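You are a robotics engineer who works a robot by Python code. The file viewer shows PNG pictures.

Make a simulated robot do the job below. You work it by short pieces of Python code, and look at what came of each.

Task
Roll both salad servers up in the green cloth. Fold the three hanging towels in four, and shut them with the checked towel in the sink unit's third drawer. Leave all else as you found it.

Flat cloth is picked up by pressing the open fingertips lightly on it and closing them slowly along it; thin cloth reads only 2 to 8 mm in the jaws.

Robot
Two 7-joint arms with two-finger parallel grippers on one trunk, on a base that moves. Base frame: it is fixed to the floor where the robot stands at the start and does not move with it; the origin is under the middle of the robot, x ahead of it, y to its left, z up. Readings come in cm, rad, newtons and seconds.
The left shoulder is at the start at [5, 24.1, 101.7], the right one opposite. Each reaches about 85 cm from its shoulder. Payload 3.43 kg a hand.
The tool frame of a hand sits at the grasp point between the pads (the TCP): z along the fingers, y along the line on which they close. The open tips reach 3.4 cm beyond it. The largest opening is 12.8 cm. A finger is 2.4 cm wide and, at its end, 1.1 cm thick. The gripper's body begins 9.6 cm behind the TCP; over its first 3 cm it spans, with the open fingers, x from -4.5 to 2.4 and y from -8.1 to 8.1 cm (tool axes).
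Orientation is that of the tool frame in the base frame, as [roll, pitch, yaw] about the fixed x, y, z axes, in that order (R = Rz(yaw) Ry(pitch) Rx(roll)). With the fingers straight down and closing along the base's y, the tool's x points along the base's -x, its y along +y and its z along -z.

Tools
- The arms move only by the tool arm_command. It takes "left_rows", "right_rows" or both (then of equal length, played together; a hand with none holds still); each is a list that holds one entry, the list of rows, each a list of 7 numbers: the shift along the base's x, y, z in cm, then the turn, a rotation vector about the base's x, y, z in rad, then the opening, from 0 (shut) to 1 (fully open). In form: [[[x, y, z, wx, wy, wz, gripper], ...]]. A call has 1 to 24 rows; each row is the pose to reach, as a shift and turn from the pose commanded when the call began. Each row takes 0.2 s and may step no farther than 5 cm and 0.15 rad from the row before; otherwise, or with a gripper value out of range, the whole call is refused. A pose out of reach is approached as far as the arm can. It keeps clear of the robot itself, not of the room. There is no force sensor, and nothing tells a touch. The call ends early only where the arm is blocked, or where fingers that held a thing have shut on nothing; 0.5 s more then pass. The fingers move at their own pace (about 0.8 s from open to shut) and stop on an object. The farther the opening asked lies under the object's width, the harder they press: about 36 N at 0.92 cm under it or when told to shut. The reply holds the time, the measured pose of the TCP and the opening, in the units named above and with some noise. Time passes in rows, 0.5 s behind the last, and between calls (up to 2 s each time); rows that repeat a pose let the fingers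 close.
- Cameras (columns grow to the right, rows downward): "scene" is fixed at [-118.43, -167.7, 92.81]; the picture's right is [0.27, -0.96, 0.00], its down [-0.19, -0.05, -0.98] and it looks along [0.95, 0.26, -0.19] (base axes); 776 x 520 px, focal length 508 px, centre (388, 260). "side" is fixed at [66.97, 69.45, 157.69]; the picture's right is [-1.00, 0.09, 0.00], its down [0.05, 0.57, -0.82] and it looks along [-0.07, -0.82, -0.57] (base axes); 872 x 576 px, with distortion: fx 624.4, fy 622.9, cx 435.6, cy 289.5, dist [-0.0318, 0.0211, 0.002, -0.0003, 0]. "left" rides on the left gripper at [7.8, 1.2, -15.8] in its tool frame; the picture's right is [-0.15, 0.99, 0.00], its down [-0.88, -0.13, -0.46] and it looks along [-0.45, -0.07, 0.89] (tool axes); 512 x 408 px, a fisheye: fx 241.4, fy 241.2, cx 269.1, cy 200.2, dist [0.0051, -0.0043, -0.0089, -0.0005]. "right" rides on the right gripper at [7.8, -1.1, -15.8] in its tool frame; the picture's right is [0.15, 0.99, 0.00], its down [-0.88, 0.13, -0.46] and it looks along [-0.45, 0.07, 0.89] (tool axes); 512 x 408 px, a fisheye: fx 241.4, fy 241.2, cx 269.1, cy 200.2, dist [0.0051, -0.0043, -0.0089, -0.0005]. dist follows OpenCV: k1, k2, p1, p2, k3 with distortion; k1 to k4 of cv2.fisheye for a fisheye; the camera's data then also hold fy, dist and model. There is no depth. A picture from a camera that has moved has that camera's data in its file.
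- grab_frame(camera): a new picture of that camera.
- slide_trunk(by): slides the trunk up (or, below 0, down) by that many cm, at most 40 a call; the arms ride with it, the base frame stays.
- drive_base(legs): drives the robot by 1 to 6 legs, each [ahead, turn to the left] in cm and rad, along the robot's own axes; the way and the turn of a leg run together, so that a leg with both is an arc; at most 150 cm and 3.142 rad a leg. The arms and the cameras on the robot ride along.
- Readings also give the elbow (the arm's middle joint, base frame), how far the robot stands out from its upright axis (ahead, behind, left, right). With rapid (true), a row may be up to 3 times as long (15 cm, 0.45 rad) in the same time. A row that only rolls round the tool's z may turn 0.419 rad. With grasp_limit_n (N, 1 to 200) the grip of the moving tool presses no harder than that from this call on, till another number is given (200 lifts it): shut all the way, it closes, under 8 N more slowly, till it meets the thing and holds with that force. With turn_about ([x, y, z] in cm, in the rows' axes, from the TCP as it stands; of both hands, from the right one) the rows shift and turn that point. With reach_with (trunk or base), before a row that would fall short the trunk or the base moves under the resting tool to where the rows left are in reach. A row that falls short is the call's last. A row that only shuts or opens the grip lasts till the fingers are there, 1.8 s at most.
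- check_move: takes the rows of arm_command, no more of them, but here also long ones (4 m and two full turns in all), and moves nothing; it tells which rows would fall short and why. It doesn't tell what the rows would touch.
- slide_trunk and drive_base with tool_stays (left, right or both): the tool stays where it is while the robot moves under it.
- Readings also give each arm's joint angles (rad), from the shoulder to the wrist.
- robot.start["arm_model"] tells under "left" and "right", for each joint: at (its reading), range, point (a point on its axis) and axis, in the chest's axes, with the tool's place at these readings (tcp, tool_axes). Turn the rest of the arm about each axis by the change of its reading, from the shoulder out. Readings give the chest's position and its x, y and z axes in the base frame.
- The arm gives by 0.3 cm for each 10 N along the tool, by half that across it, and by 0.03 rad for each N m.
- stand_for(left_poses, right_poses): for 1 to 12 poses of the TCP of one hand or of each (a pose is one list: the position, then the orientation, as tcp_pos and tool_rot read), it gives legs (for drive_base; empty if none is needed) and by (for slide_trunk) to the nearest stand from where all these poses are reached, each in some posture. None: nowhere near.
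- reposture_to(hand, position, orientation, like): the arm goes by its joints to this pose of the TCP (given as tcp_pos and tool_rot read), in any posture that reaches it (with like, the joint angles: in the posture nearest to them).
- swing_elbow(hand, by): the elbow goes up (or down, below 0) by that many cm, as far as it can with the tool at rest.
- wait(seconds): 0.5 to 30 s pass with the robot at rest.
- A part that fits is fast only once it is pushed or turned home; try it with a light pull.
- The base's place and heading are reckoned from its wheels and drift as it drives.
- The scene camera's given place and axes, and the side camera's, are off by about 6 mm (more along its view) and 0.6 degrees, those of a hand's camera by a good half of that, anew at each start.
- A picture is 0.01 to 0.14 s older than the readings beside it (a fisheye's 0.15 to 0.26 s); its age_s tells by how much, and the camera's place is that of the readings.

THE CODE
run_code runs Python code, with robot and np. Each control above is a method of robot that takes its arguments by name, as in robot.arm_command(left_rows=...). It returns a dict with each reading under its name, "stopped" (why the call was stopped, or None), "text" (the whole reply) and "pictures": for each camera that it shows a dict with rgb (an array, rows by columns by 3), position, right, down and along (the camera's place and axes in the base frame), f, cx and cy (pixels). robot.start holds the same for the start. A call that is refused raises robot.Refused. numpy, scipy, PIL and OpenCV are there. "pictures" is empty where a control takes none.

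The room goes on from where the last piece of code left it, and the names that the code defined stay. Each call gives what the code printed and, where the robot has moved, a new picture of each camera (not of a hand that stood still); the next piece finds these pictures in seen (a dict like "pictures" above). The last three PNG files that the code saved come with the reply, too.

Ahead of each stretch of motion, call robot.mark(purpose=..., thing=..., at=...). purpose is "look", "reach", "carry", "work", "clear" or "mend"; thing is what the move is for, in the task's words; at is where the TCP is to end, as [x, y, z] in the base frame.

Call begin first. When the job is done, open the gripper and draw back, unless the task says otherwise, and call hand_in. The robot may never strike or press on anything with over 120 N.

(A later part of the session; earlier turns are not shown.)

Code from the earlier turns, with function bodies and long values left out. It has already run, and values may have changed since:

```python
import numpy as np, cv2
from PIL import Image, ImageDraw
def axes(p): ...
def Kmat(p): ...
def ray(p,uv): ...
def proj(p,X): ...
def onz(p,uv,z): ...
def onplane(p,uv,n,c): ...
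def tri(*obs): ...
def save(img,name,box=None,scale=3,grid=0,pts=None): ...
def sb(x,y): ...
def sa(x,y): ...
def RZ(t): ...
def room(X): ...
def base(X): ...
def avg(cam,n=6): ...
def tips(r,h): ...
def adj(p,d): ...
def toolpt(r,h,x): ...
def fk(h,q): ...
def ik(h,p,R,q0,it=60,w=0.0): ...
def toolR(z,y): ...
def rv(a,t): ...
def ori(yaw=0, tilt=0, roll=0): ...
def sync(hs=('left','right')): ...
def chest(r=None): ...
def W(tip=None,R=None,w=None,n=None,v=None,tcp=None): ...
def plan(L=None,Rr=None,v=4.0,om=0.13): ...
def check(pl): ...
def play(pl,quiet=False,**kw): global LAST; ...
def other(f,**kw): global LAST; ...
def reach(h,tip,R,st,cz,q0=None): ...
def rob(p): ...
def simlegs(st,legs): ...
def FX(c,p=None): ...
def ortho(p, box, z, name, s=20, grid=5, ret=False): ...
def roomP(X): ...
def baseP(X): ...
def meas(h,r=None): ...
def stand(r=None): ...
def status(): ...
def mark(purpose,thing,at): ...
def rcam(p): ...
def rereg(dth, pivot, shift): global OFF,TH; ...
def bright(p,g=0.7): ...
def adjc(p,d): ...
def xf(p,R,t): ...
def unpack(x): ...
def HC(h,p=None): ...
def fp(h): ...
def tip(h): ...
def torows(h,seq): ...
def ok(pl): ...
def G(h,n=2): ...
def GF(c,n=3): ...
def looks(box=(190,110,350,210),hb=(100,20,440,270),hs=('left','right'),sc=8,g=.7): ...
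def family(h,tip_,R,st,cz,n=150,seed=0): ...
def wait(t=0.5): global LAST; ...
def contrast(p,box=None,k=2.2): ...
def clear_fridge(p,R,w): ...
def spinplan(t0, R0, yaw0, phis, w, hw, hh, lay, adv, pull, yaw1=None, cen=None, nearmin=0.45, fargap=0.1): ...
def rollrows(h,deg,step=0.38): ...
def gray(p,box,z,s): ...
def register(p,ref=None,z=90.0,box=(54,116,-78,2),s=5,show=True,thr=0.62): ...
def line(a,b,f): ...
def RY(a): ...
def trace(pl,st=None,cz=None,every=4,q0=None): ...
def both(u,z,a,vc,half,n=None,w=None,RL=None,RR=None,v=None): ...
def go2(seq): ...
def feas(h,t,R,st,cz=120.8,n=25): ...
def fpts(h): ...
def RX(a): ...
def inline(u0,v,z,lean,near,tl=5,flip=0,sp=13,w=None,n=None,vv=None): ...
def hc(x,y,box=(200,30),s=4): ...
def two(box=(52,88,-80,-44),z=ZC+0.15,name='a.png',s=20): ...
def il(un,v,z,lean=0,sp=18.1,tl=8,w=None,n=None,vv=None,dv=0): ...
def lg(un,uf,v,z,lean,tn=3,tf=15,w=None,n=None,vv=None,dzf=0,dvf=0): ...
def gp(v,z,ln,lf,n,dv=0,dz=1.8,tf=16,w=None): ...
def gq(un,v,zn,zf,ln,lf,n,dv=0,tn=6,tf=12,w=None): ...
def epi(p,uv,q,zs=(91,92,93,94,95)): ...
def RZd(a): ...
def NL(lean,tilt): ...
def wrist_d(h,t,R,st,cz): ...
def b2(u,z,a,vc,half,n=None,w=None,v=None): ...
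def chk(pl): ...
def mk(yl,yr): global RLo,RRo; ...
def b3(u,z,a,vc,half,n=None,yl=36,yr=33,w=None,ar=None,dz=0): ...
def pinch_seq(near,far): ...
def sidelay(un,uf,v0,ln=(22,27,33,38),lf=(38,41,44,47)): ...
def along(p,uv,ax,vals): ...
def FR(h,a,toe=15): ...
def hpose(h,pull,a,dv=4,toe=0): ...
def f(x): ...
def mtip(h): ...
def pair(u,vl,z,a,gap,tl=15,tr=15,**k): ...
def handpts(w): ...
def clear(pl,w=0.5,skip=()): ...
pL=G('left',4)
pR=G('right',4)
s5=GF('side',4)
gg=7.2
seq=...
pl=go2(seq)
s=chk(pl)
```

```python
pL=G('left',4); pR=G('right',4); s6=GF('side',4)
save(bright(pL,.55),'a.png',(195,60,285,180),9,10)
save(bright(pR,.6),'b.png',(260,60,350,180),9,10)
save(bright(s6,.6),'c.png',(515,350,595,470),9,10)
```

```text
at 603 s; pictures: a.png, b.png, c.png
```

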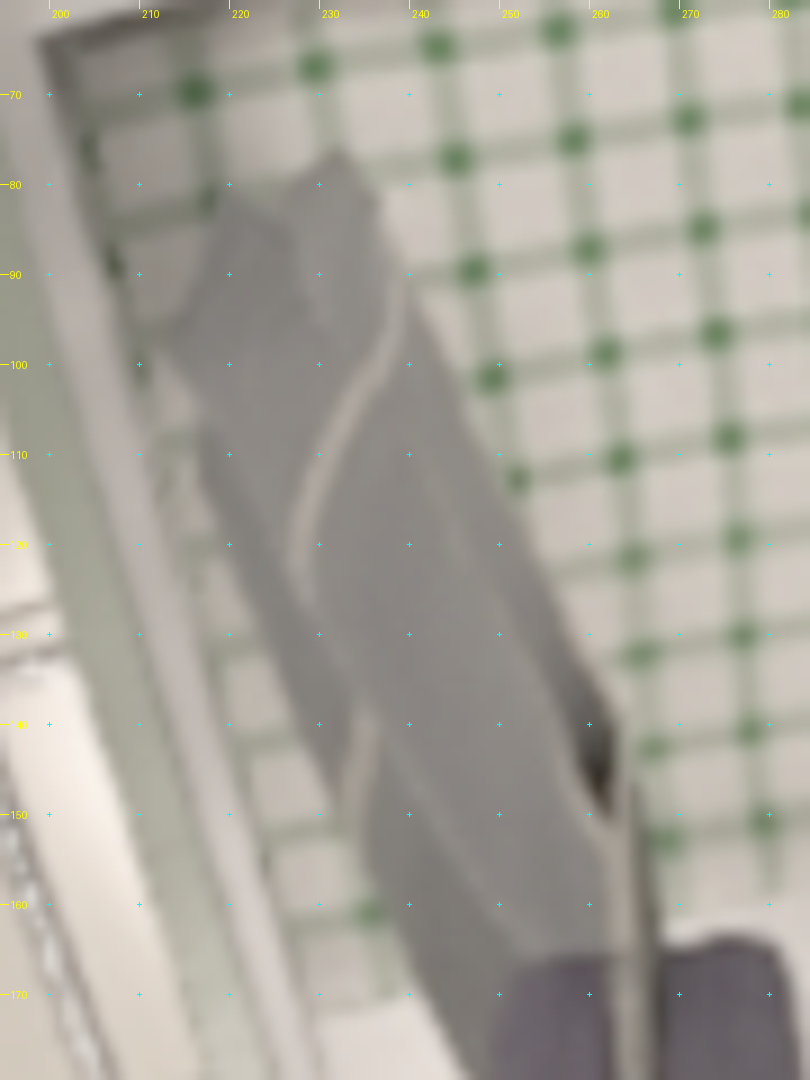

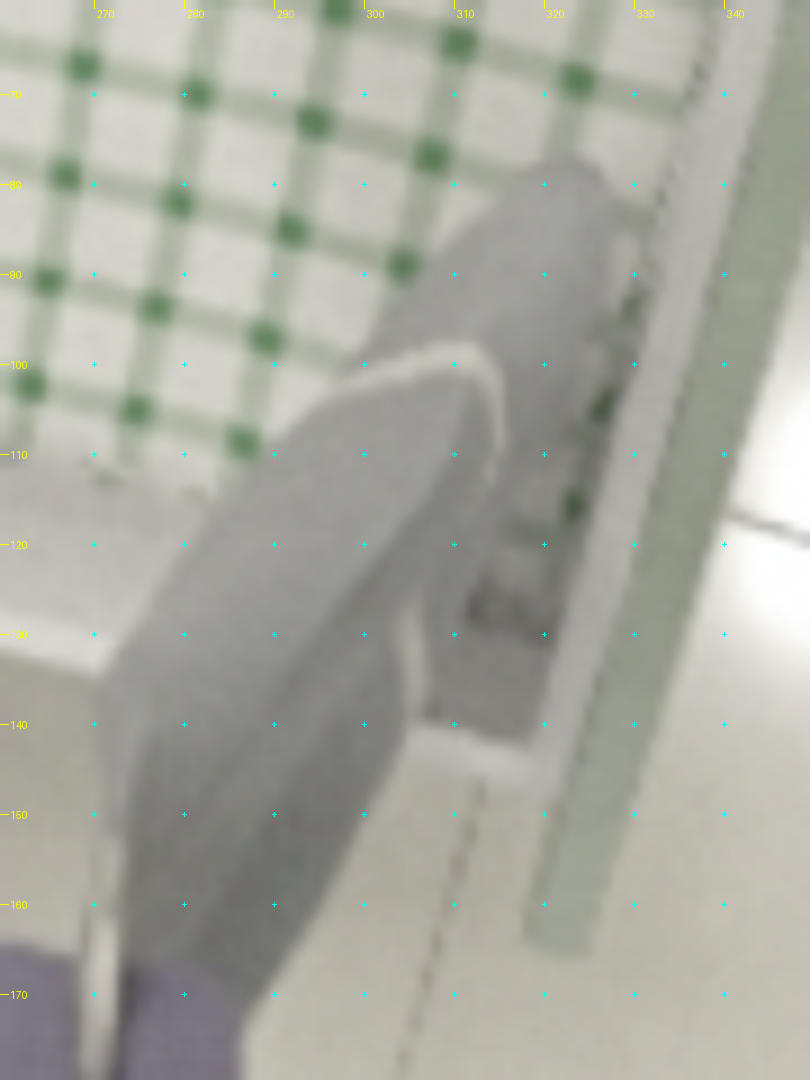

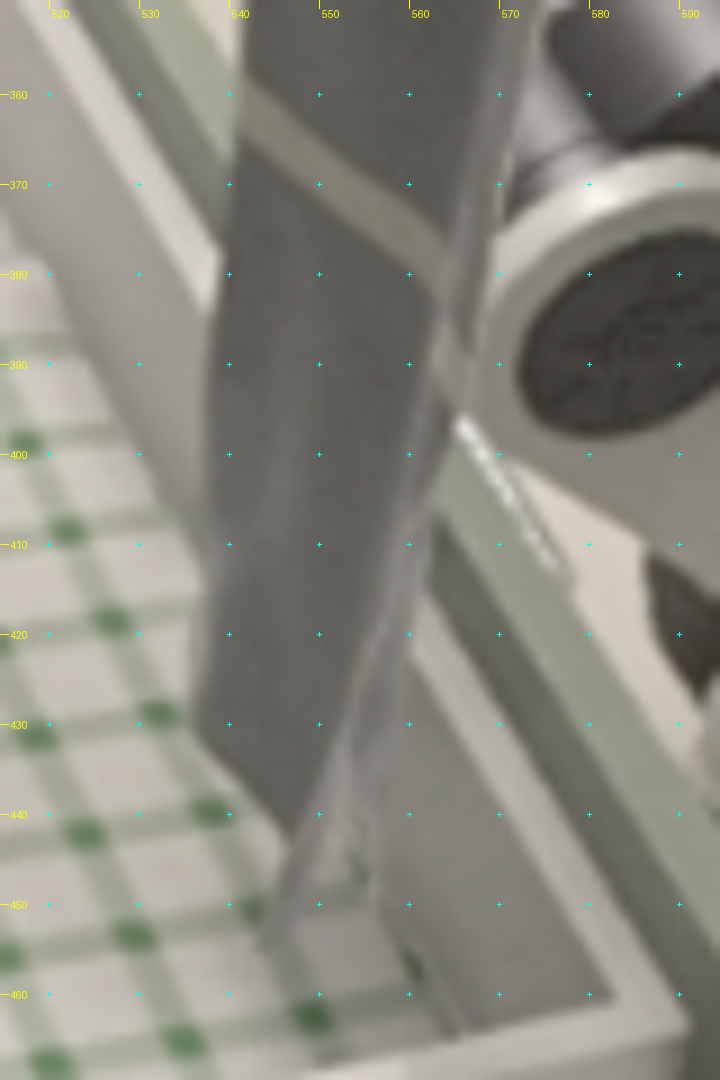

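```python
print('top layer corner',tri((pL,(232,76)),(s6,(544,455))))
print('other',tri((pL,(219,80)),(s6,(556,450))),tri((pL,(219,80)),(s6,(553,440))))
print('fold',tri((pR,(322,77)),(s6,(536,430))))
print('stripe fold',tri((pR,(311,98)),(s6,(541,362))),'stripe left',tri((pL,(239,92)),(s6,(564,381))),tri((pL,(227.5,121)),(s6,(566,392))))
print('checked', tri((pL,(245.3,77.3)),(s6,(535,455.5))),tri((pL,(245.3,77.3)),(s6,(529.5,453.5))),tri((pL,(229.5,67)),(s6,(549,462.5))),tri((pL,(229.5,67)),(s6,(535,465))))
```

```text
top layer corner (array([ 32.37, -23.3 ,  53.25]), [0.16, 0.16])
other (array([ 29.39, -23.51,  53.56]), [0.03, 0.03]) (array([ 29.77, -23.42,  56.46]), [0.69, 0.69])
fold (array([ 29.23, -33.21,  49.5 ]), [0.19, 0.19])
stripe fold (array([ 29.72, -33.23,  70.39]), [0.67, 0.67]) stripe left (array([ 30.91, -21.76,  75.4 ]), [0.34, 0.34]) (array([ 27.85, -27.72,  67.25]), [1.06, 1.06])
checked (array([ 34.82, -23.77,  53.83]), [0.72, 0.72]) (array([ 35.28, -24.29,  53.51]), [0.13, 0.13]) (array([ 32.23, -21.05,  53.37]), [0.15, 0.15]) (array([ 33.4 , -22.32,  50.61]), [1.05, 1.05])
at 603 s; pictures: none, as the robot has not moved
```

```python
mark('work','fold grey towel',(31.5,-23.4,54.5))
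vl=-24.0
seq=[pair(28.3,vl,89.8,78,gg,v=1.3),pair(29,vl,88.3,77,gg,v=0.9),pair(33,vl,86.9,74,gg,v=1.5),pair(41,vl,84,68,gg,v=1.8),(W(n=1),W(n=1))]
pl=go2(seq); print(len(pl['left']),clear(pl)); s=chk(pl); print(s)
def dl(hb=(150,0,400,200),box=(470,300,620,500),sc=6):
    looks(box=box,hb=hb,sc=sc,g=.6)
if 'every row' in s: 
    play(pl); dl()
```

```text
14 {}
14 rows: every row is in reach
left tip [ 40.96 -24.    83.9 ] err [-0.03 -0.01 -0.1 ] rot err [0.002, 0.003, 0.002] w 0.29 q [ 1.56  1.12 -1.38  1.96  1.53 -1.29 -0.77] elbow [ 10.   4. 103.]
right tip [ 41.05 -31.26  83.91] err [ 0.05 -0.07 -0.09] rot err [0.002, 0.002, 0.001] w 0.26 q [ 1.65 -0.07 -1.5   1.37  1.3  -1.34 -0.16] elbow [ 25. -68. 106.]
t 605.6 stand [-10.196, -47.569, -0.002] chest z 102.8 out [53.0, 28.0, 58.0, 30.0] stopped None
at 607 s; pictures: scene, right, left, side, h.png, s.png
```

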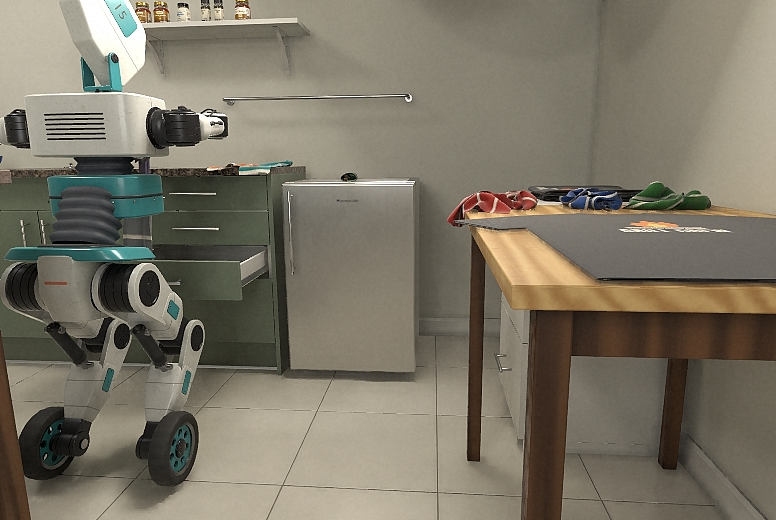

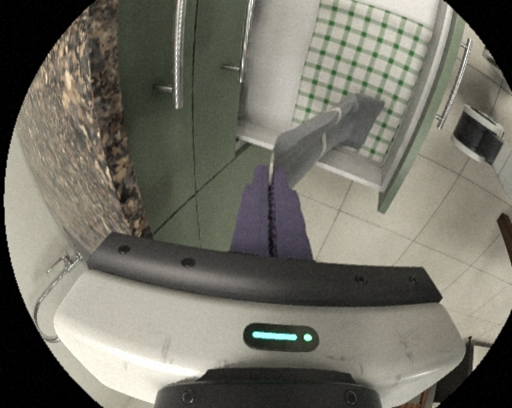

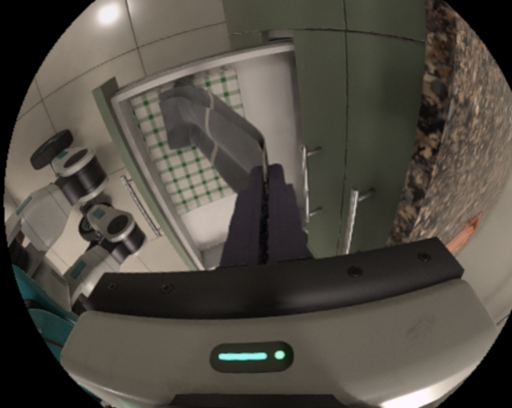

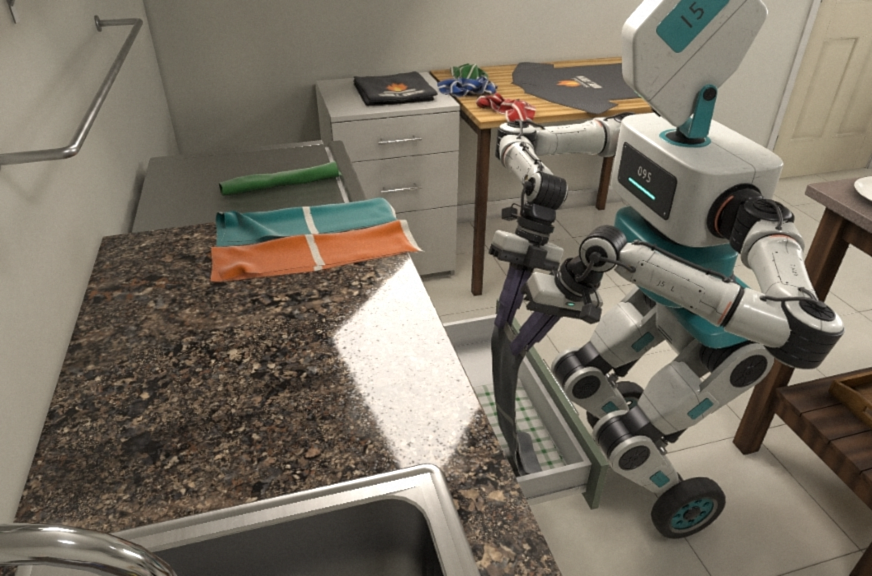

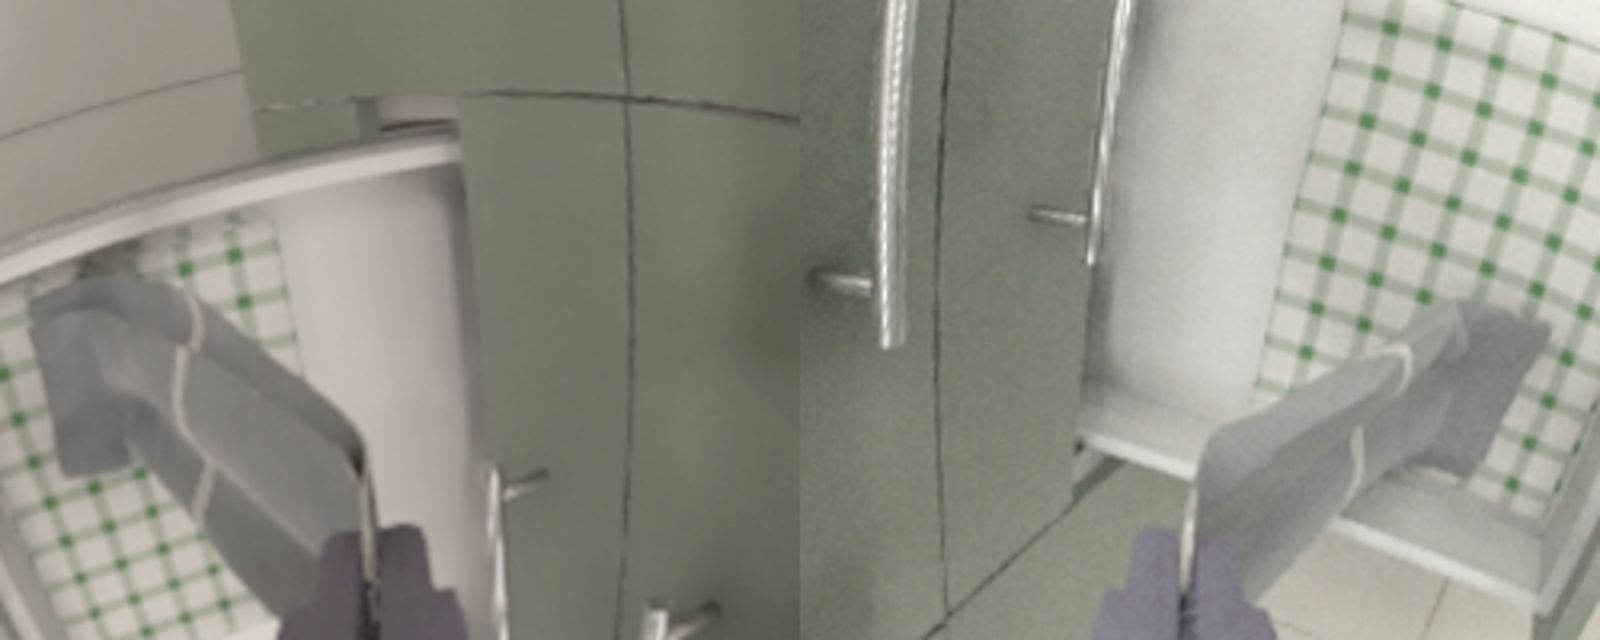

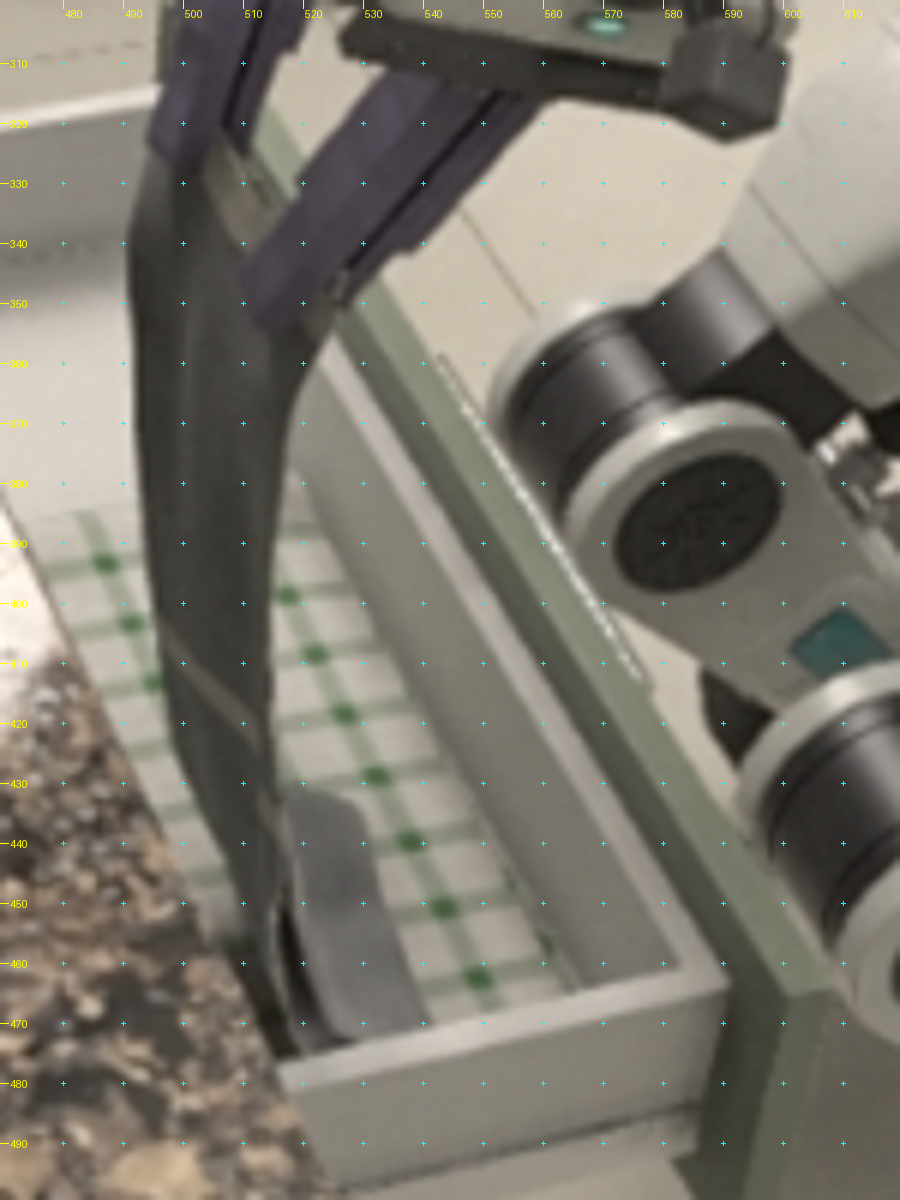

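```python
def dview(z=49,box=(22,58,-56,-14),s=12,cams=('left','right','side'),name='c.png',n=3):
    ims=[]; global PIC; PIC={}
    for c_ in cams:
        p=G(c_,n) if c_ in('left','right') else GF(c_,n); PIC[c_]=p
        img,U,V=ortho(p,box,z,'x.png',s=s,ret=True); ims.append((255*(img/255.)**0.65).astype('u1'))
    w=ims[0].shape[1]; im=Image.fromarray(np.hstack(ims)); d=ImageDraw.Draw(im)
    for k in range(len(ims)):
        for a in range(int(np.ceil(box[0]/5))*5,box[1],5):
            d.text((k*w+2,(box[1]-a)*s-5),str(a),fill=(255,255,0))
            for b in range(int(np.ceil(box[2]/5))*5,box[3],5):
                x=k*w+(box[3]-b)*s;y=(box[1]-a)*s; d.line([x-2,y,x+2,y],fill=(255,0,0)); d.line([x,y-2,x,y+2],fill=(255,0,0))
                d.text((x-8,2),str(b),fill=(255,255,0))
    im.save(name)
dview(49,(22,50,-42,-14),18)
```

```text
at 607 s; pictures: c.png
```

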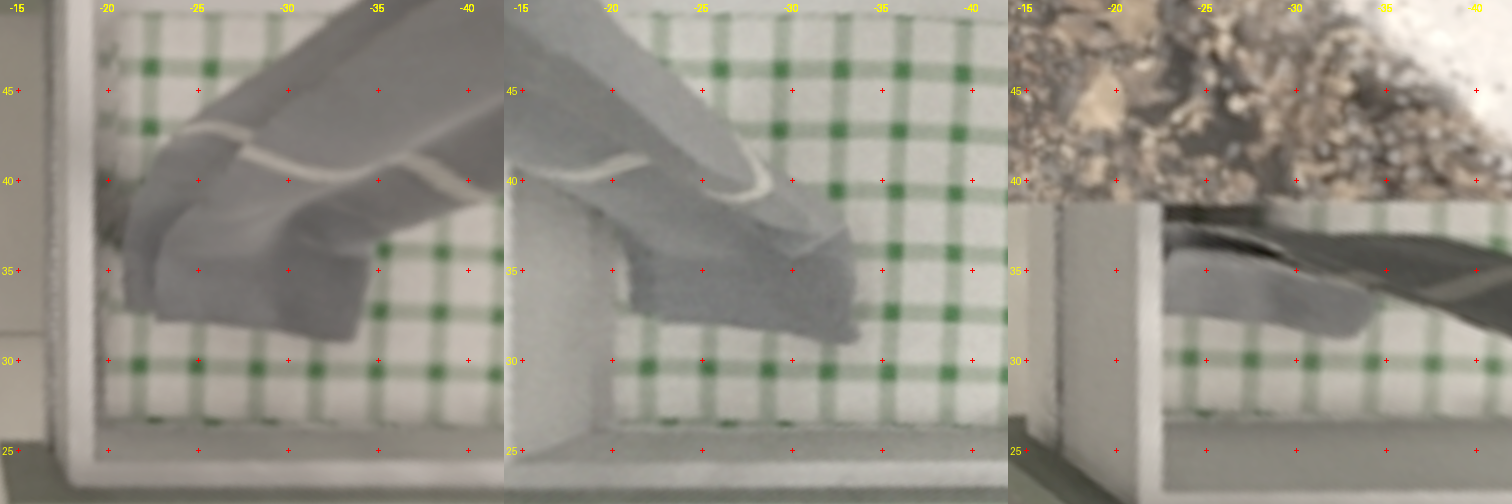

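```python
seq=[pair(46,vl,78.5,62,gg,v=2.2),pair(49.8,vl,72.8,57,gg,v=2.2),pair(50.3,vl,68.5,55,gg,v=1.6),pair(47,vl,64,58,gg,v=1.8),pair(41.5,vl,59,66,gg,v=2),pair(36.8,vl,55,73,gg,v=1.6),(W(n=1),W(n=1))]
pl=go2(seq); print(len(pl['left']),clear(pl)); s=chk(pl); print(s)
if 'every row' in s: 
    play(pl); dl(hb=(60,40,460,280)); dview(50.5,(24,60,-42,-14),18)
```

```text
24 {}
24 rows: every row is in reach
left tip [ 36.79 -23.98  54.94] err [-0.01  0.04 -0.06] rot err [-0.005, -0.001, 0.002] w 0.29 q [ 1.05  1.02 -1.66  1.76  1.11 -0.72 -0.72] elbow [10.  2. 94.]
right tip [ 36.79 -31.21  54.97] err [ 0.   -0.01 -0.03] rot err [-0.0, 0.003, -0.001] w 0.26 q [ 1.15 -0.13 -1.81  1.16  0.96 -0.96 -0.09] elbow [ 22. -66.  90.]
t 611.5 stand [-10.196, -47.569, -0.002] chest z 102.84 out [50.0, 28.0, 56.0, 30.0] stopped None
at 612 s; pictures: scene, right, left, side, h.png, s.png, c.png
```

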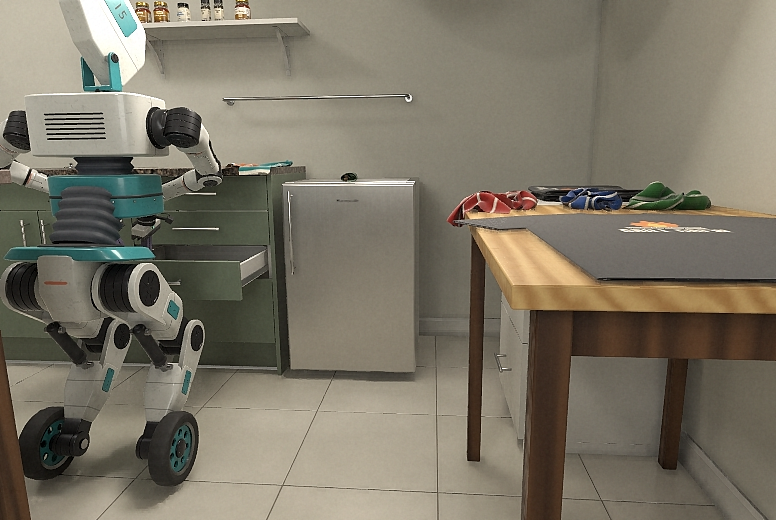

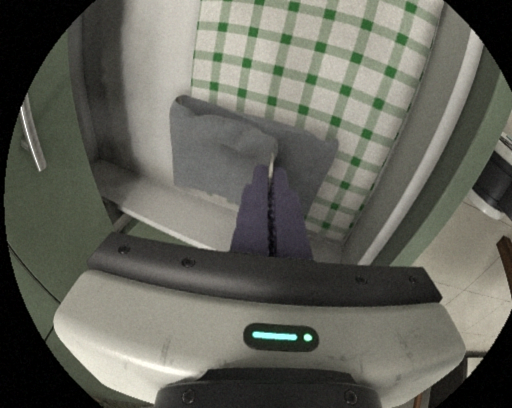

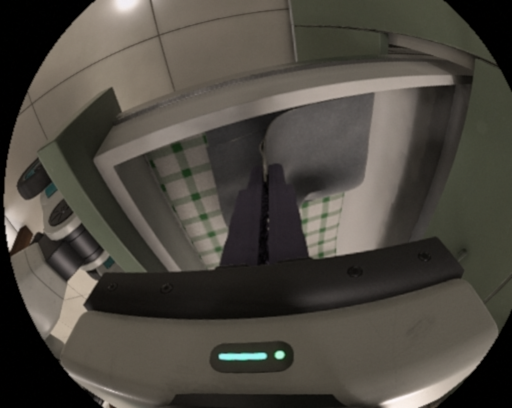

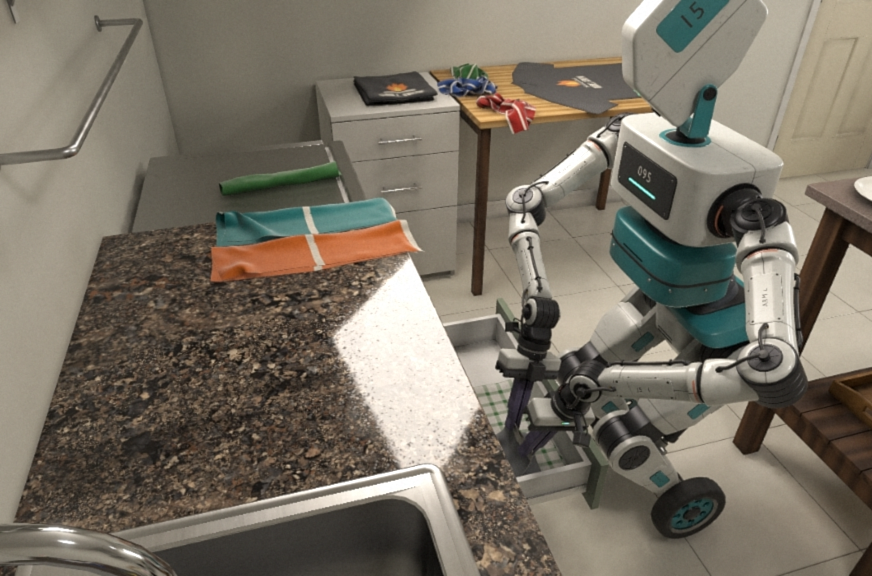

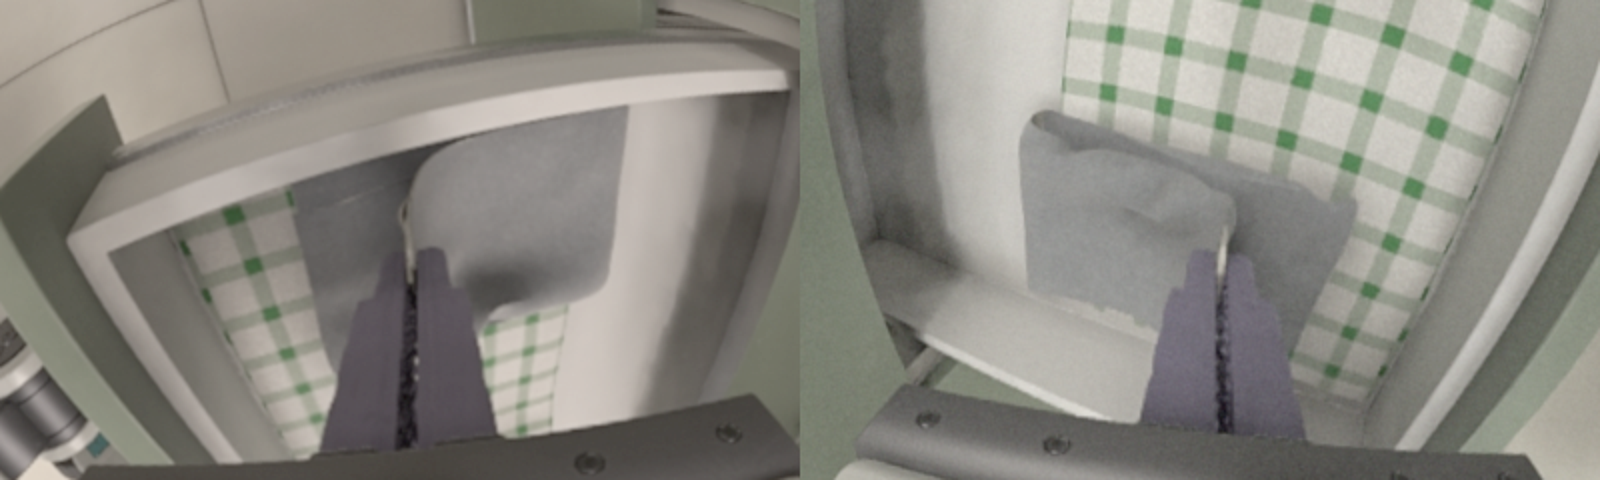

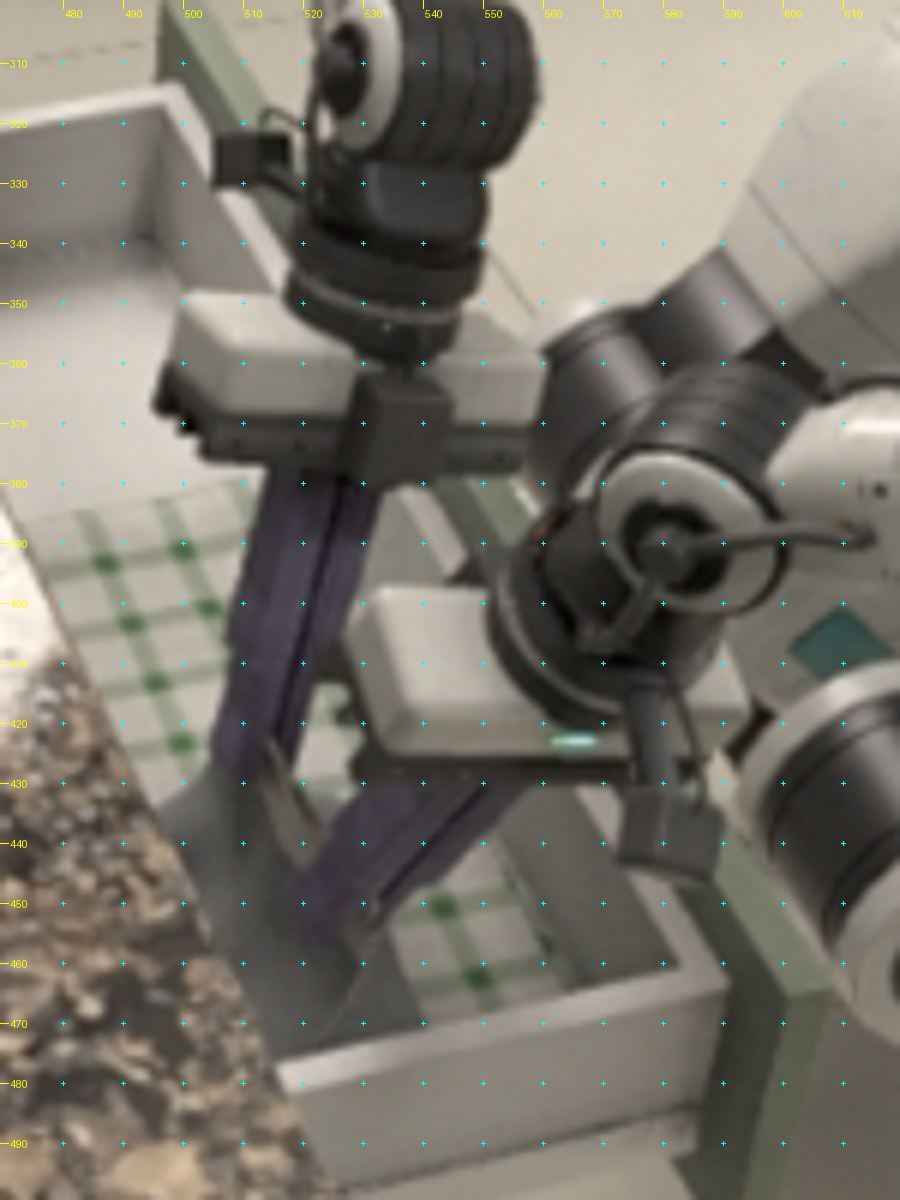

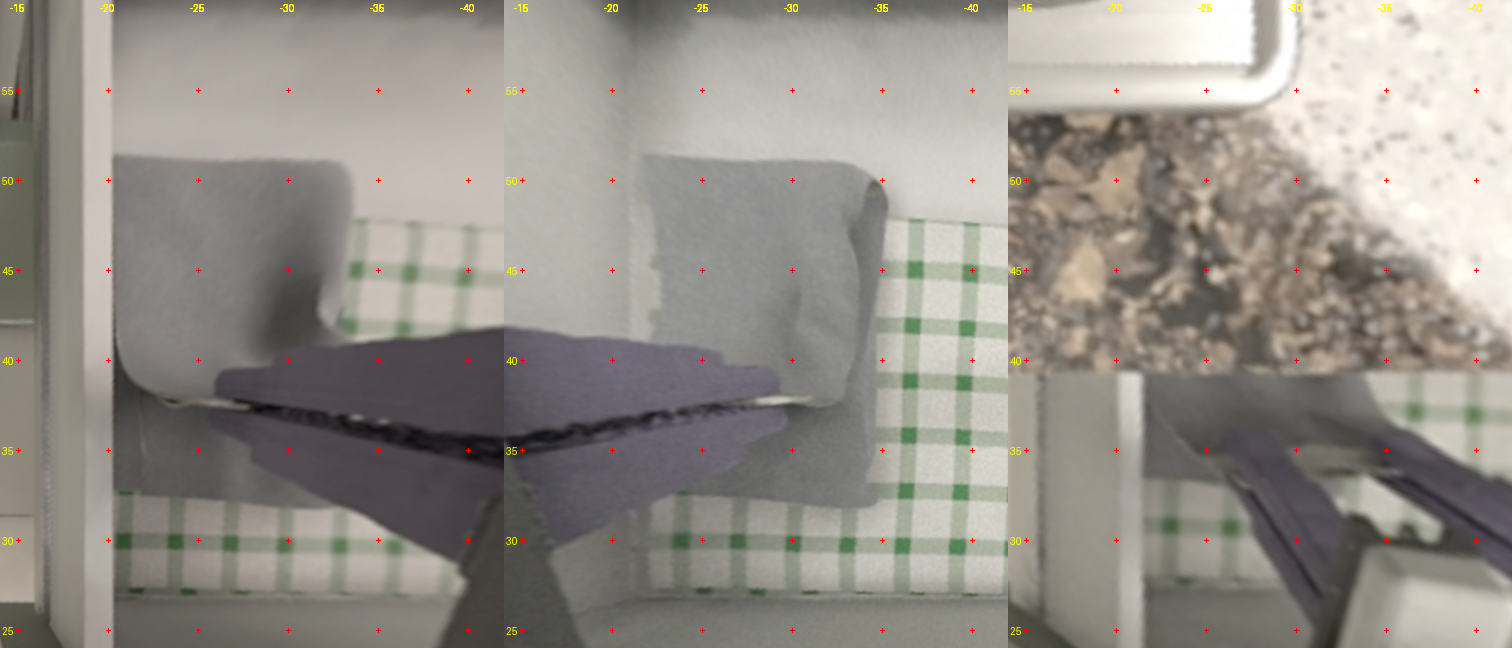

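```python
pl=go2([pair(35.3,vl-0.2,51.0,76,gg,v=1.3),(W(n=1),W(n=1))]); print(clear(pl)); play(pl,quiet=True)
mark('clear','grey towel',(33.5,-23.5,59))
seq=[(W(w=2.2,n=2),W(w=2.2,n=2)),pair(34.2,vl-0.2,55.5,76,gg,v=1.5),pair(37,-30,65,66,gg,w=3),pair(44,-45,80,32,gg,w=6),pair(47.5,-53.4,91.3,0,gg,w=8),(W(n=1),W(n=1))]
pl=go2(seq); print(len(pl['left']),clear(pl,2.2)); s=chk(pl); print(s)
if 'every row' in s:
    play(pl); dl(hb=(180,60,360,260),box=(440,330,620,500))
```

```text
{('left', 'front'): (1.8, 3), ('left', 'floor'): (2.6, 4), ('right', 'front'): (1.8, 3), ('right', 'floor'): (2.6, 4)}
21 {('left', 'front'): (1.8, 0), ('left', 'floor'): (2.4, 1), ('right', 'front'): (1.8, 0), ('right', 'floor'): (2.4, 1)}
21 rows: every row is in reach
left tip [ 47.45 -53.38  91.29] err [-0.05  0.    0.  ] rot err [-0.001, 0.004, 0.005] w 7.99 q [ 1.24  0.29 -1.64  1.97 -0.36 -1.44  0.03] elbow [ 23. -17.  93.]
right tip [ 47.51 -60.63  91.24] err [ 0.01 -0.04 -0.06] rot err [0.003, 0.001, 0.003] w 7.97 q [ 1.5   0.93 -1.95  2.27 -0.46 -1.15  0.33] elbow [ 15. -95. 101.]
t 618.7 stand [-10.194, -47.559, -0.002] chest z 102.85 out [58.0, 28.0, 36.0, 54.0] stopped None
at 619 s; pictures: scene, right, left, side, h.png, s.png
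```

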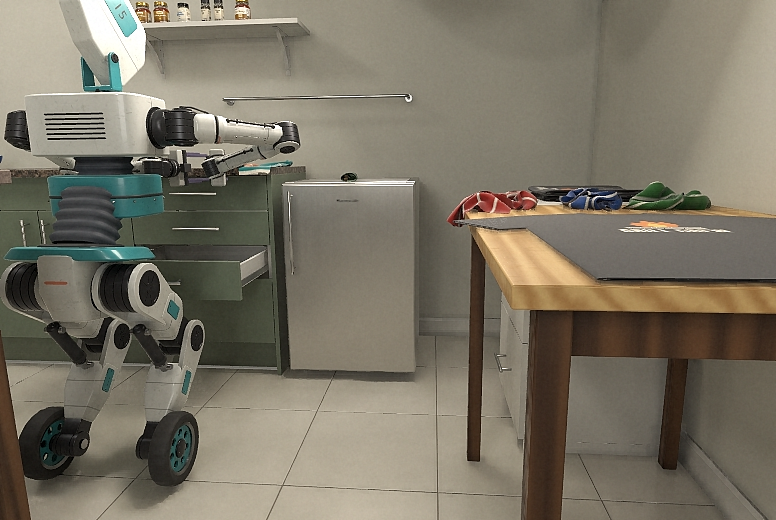

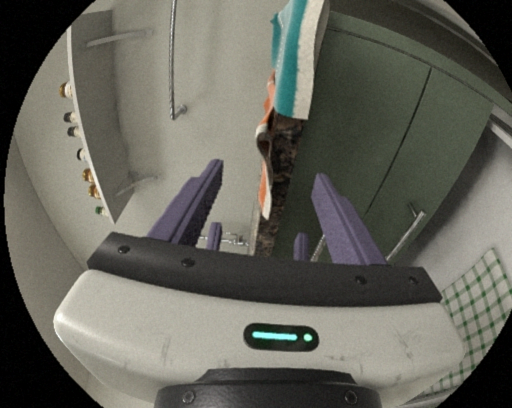

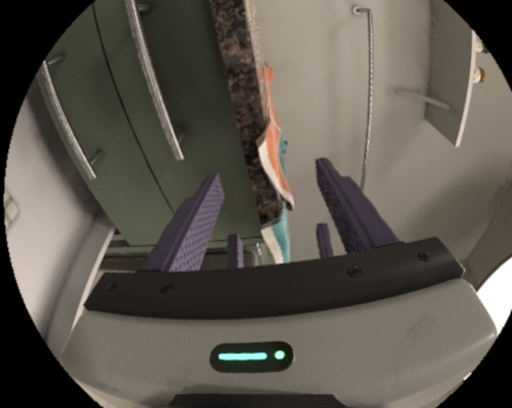

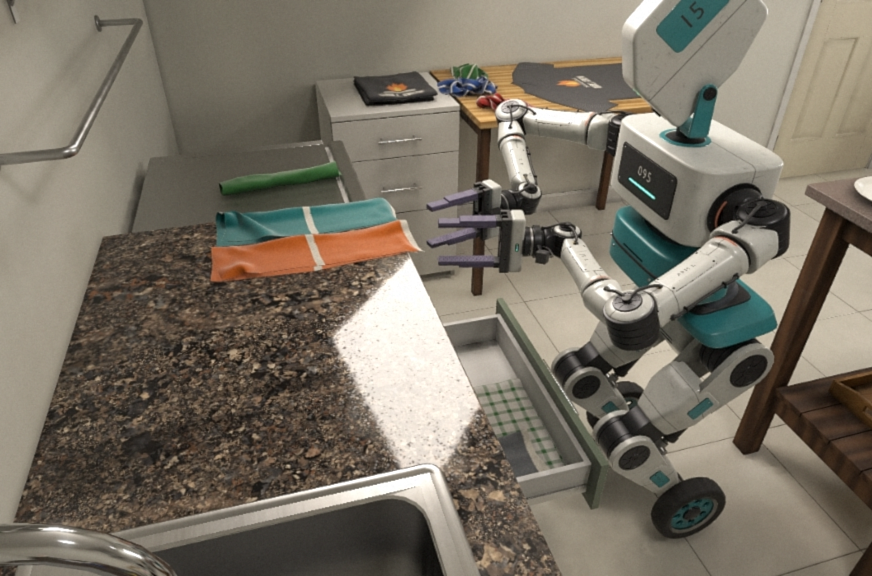

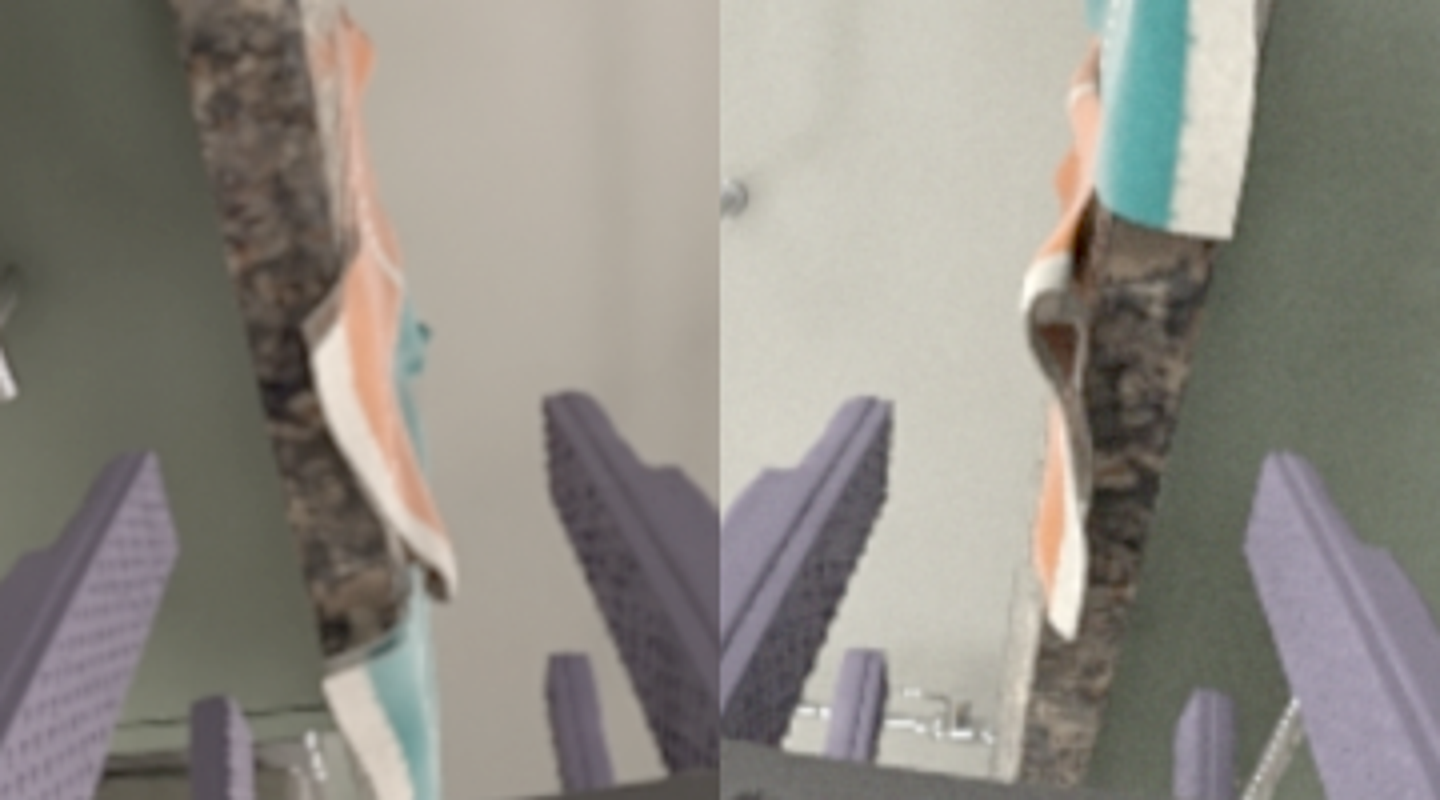

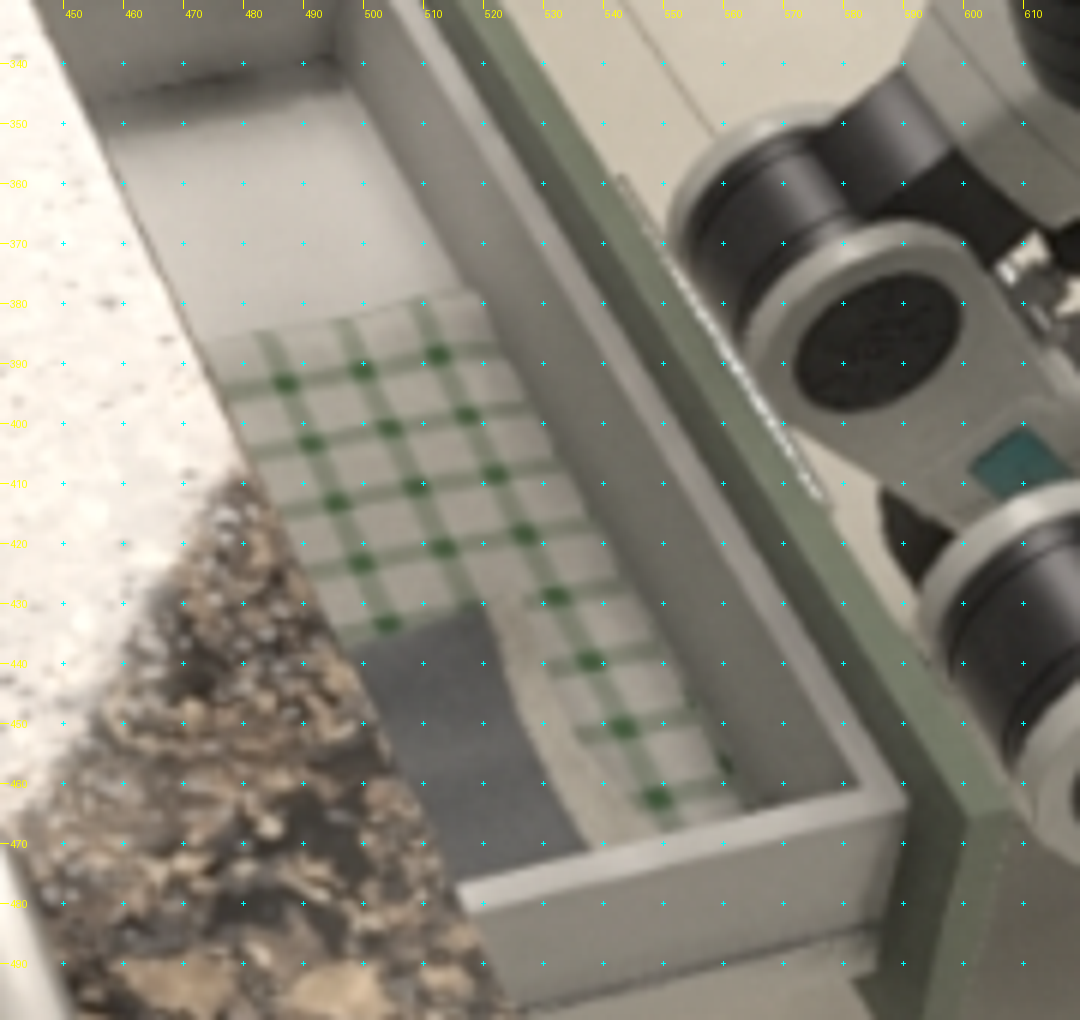

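```python
pL=G('left',5); pR=G('right',5); s7=GF('side',4)
save(bright(pL,.6),'a.png',(245,110,305,225),10,10)
save(bright(pR,.6),'b.png',(245,110,305,225),10,10)
save(bright(s7,.7),'c.png',(375,190,440,265),14,10)
```

```text
at 619 s; pictures: a.png, b.png, c.png
```

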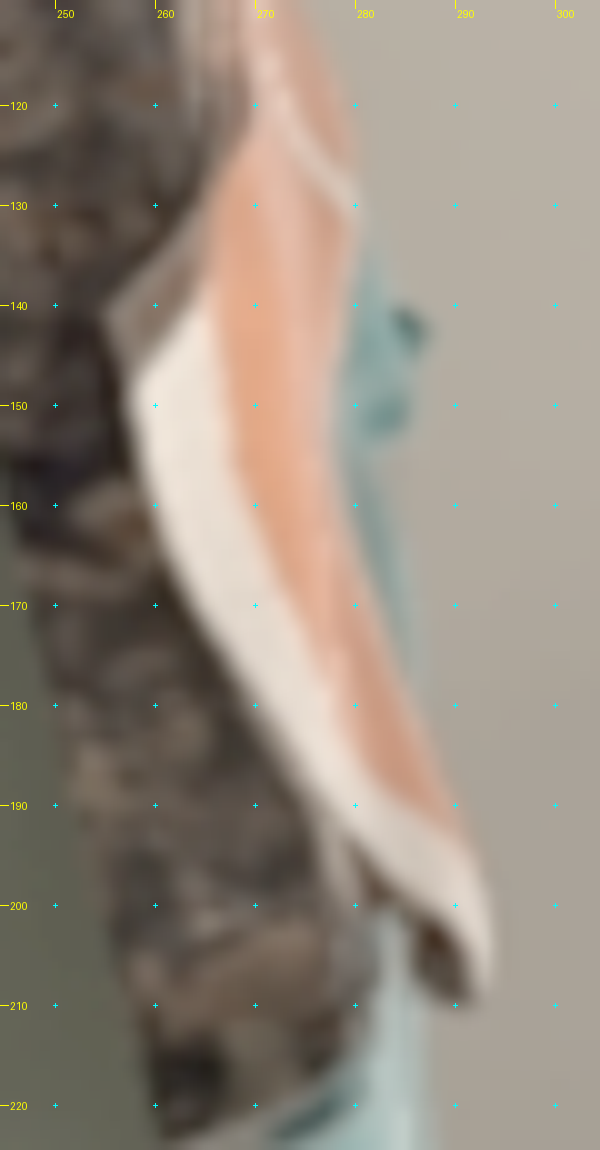

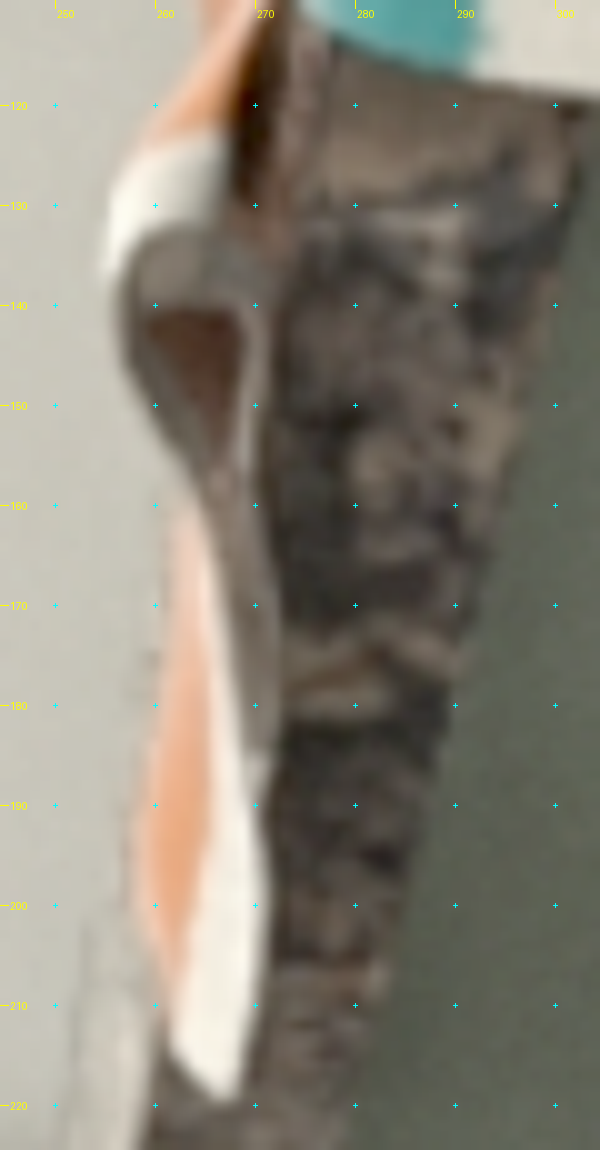

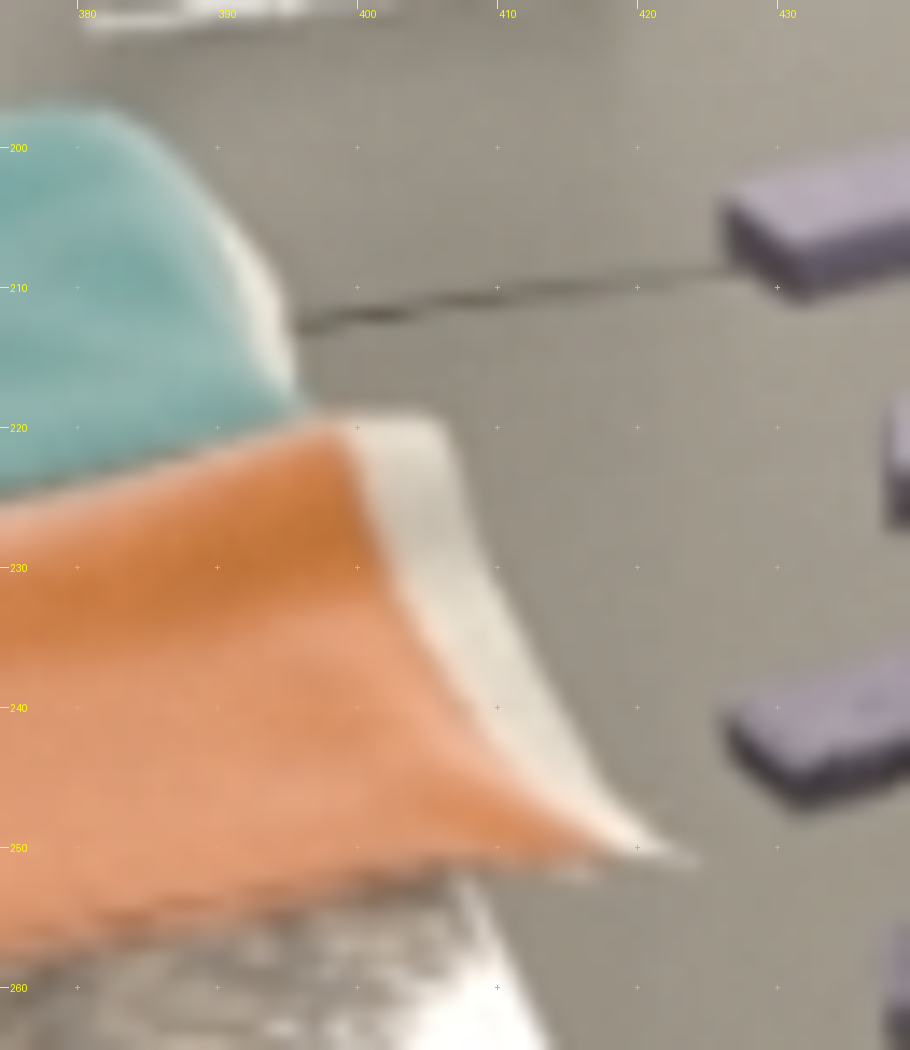

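```python
print('upper L',tri((pL,(257.5,148)),(pR,(267,219.5))),tri((pL,(257.5,148)),(s7,(424,251))))
print('lower L',tri((pL,(255,140.5)),(s7,(417,252))))
print('fold top',tri((pL,(293.5,207)),(pR,(256,138))),tri((pL,(293.5,207)),(s7,(406,219.5))))
print('fold end',tri((pL,(291,210)),(pR,(263,132.5))))
for uv in ((271,140),(272,165),(272,180)): print('lower edge',uv,[np.round(onplane(pR,uv,np.array([1.,0,0]),u),1) for u in (52,53,54)])
for uv in ((278,197),(281,201)): print('lower edge L',uv,[np.round(onplane(pL,uv,np.array([1.,0,0]),u),1) for u in (52,53,54)])
print('teal',tri((pL,(261,230.5)),(pR,(308,119.5))))
```

```text
upper L (array([ 50.57, -52.15,  90.53]), [0.07, 0.07]) (array([ 50.82, -52.16,  90.4 ]), [0.2, 0.2])
lower L (array([ 52.33, -52.19,  90.25]), [0.08, 0.08])
fold top (array([ 52.29, -61.82,  93.16]), [0.21, 0.21]) (array([ 52.29, -61.65,  93.17]), [0.23, 0.23])
fold end (array([ 52.45, -62.45,  92.68]), [0.35, 0.35])
lower edge (271, 140) [array([ 52. , -62. ,  91.4]), array([ 53. , -61.5,  91.4]), array([ 54. , -60.9,  91.3])]
lower edge (272, 165) [array([ 52. , -59. ,  90.9]), array([ 53. , -58.4,  90.8]), array([ 54. , -57.7,  90.8])]
lower edge (272, 180) [array([ 52. , -57. ,  90.6]), array([ 53. , -56.3,  90.5]), array([ 54. , -55.5,  90.4])]
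lower edge L (278, 197) [array([ 52. , -59.7,  91.7]), array([ 53. , -60.5,  91.7]), array([ 54. , -61.4,  91.6])]
lower edge L (281, 201) [array([ 52. , -60.3,  92. ]), array([ 53. , -61.2,  91.9]), array([ 54. , -62.1,  91.9])]
teal (array([ 51.78, -64.89,  88.61]), [0.24, 0.24])
at 619 s; pictures: none, as the robot has not moved
```

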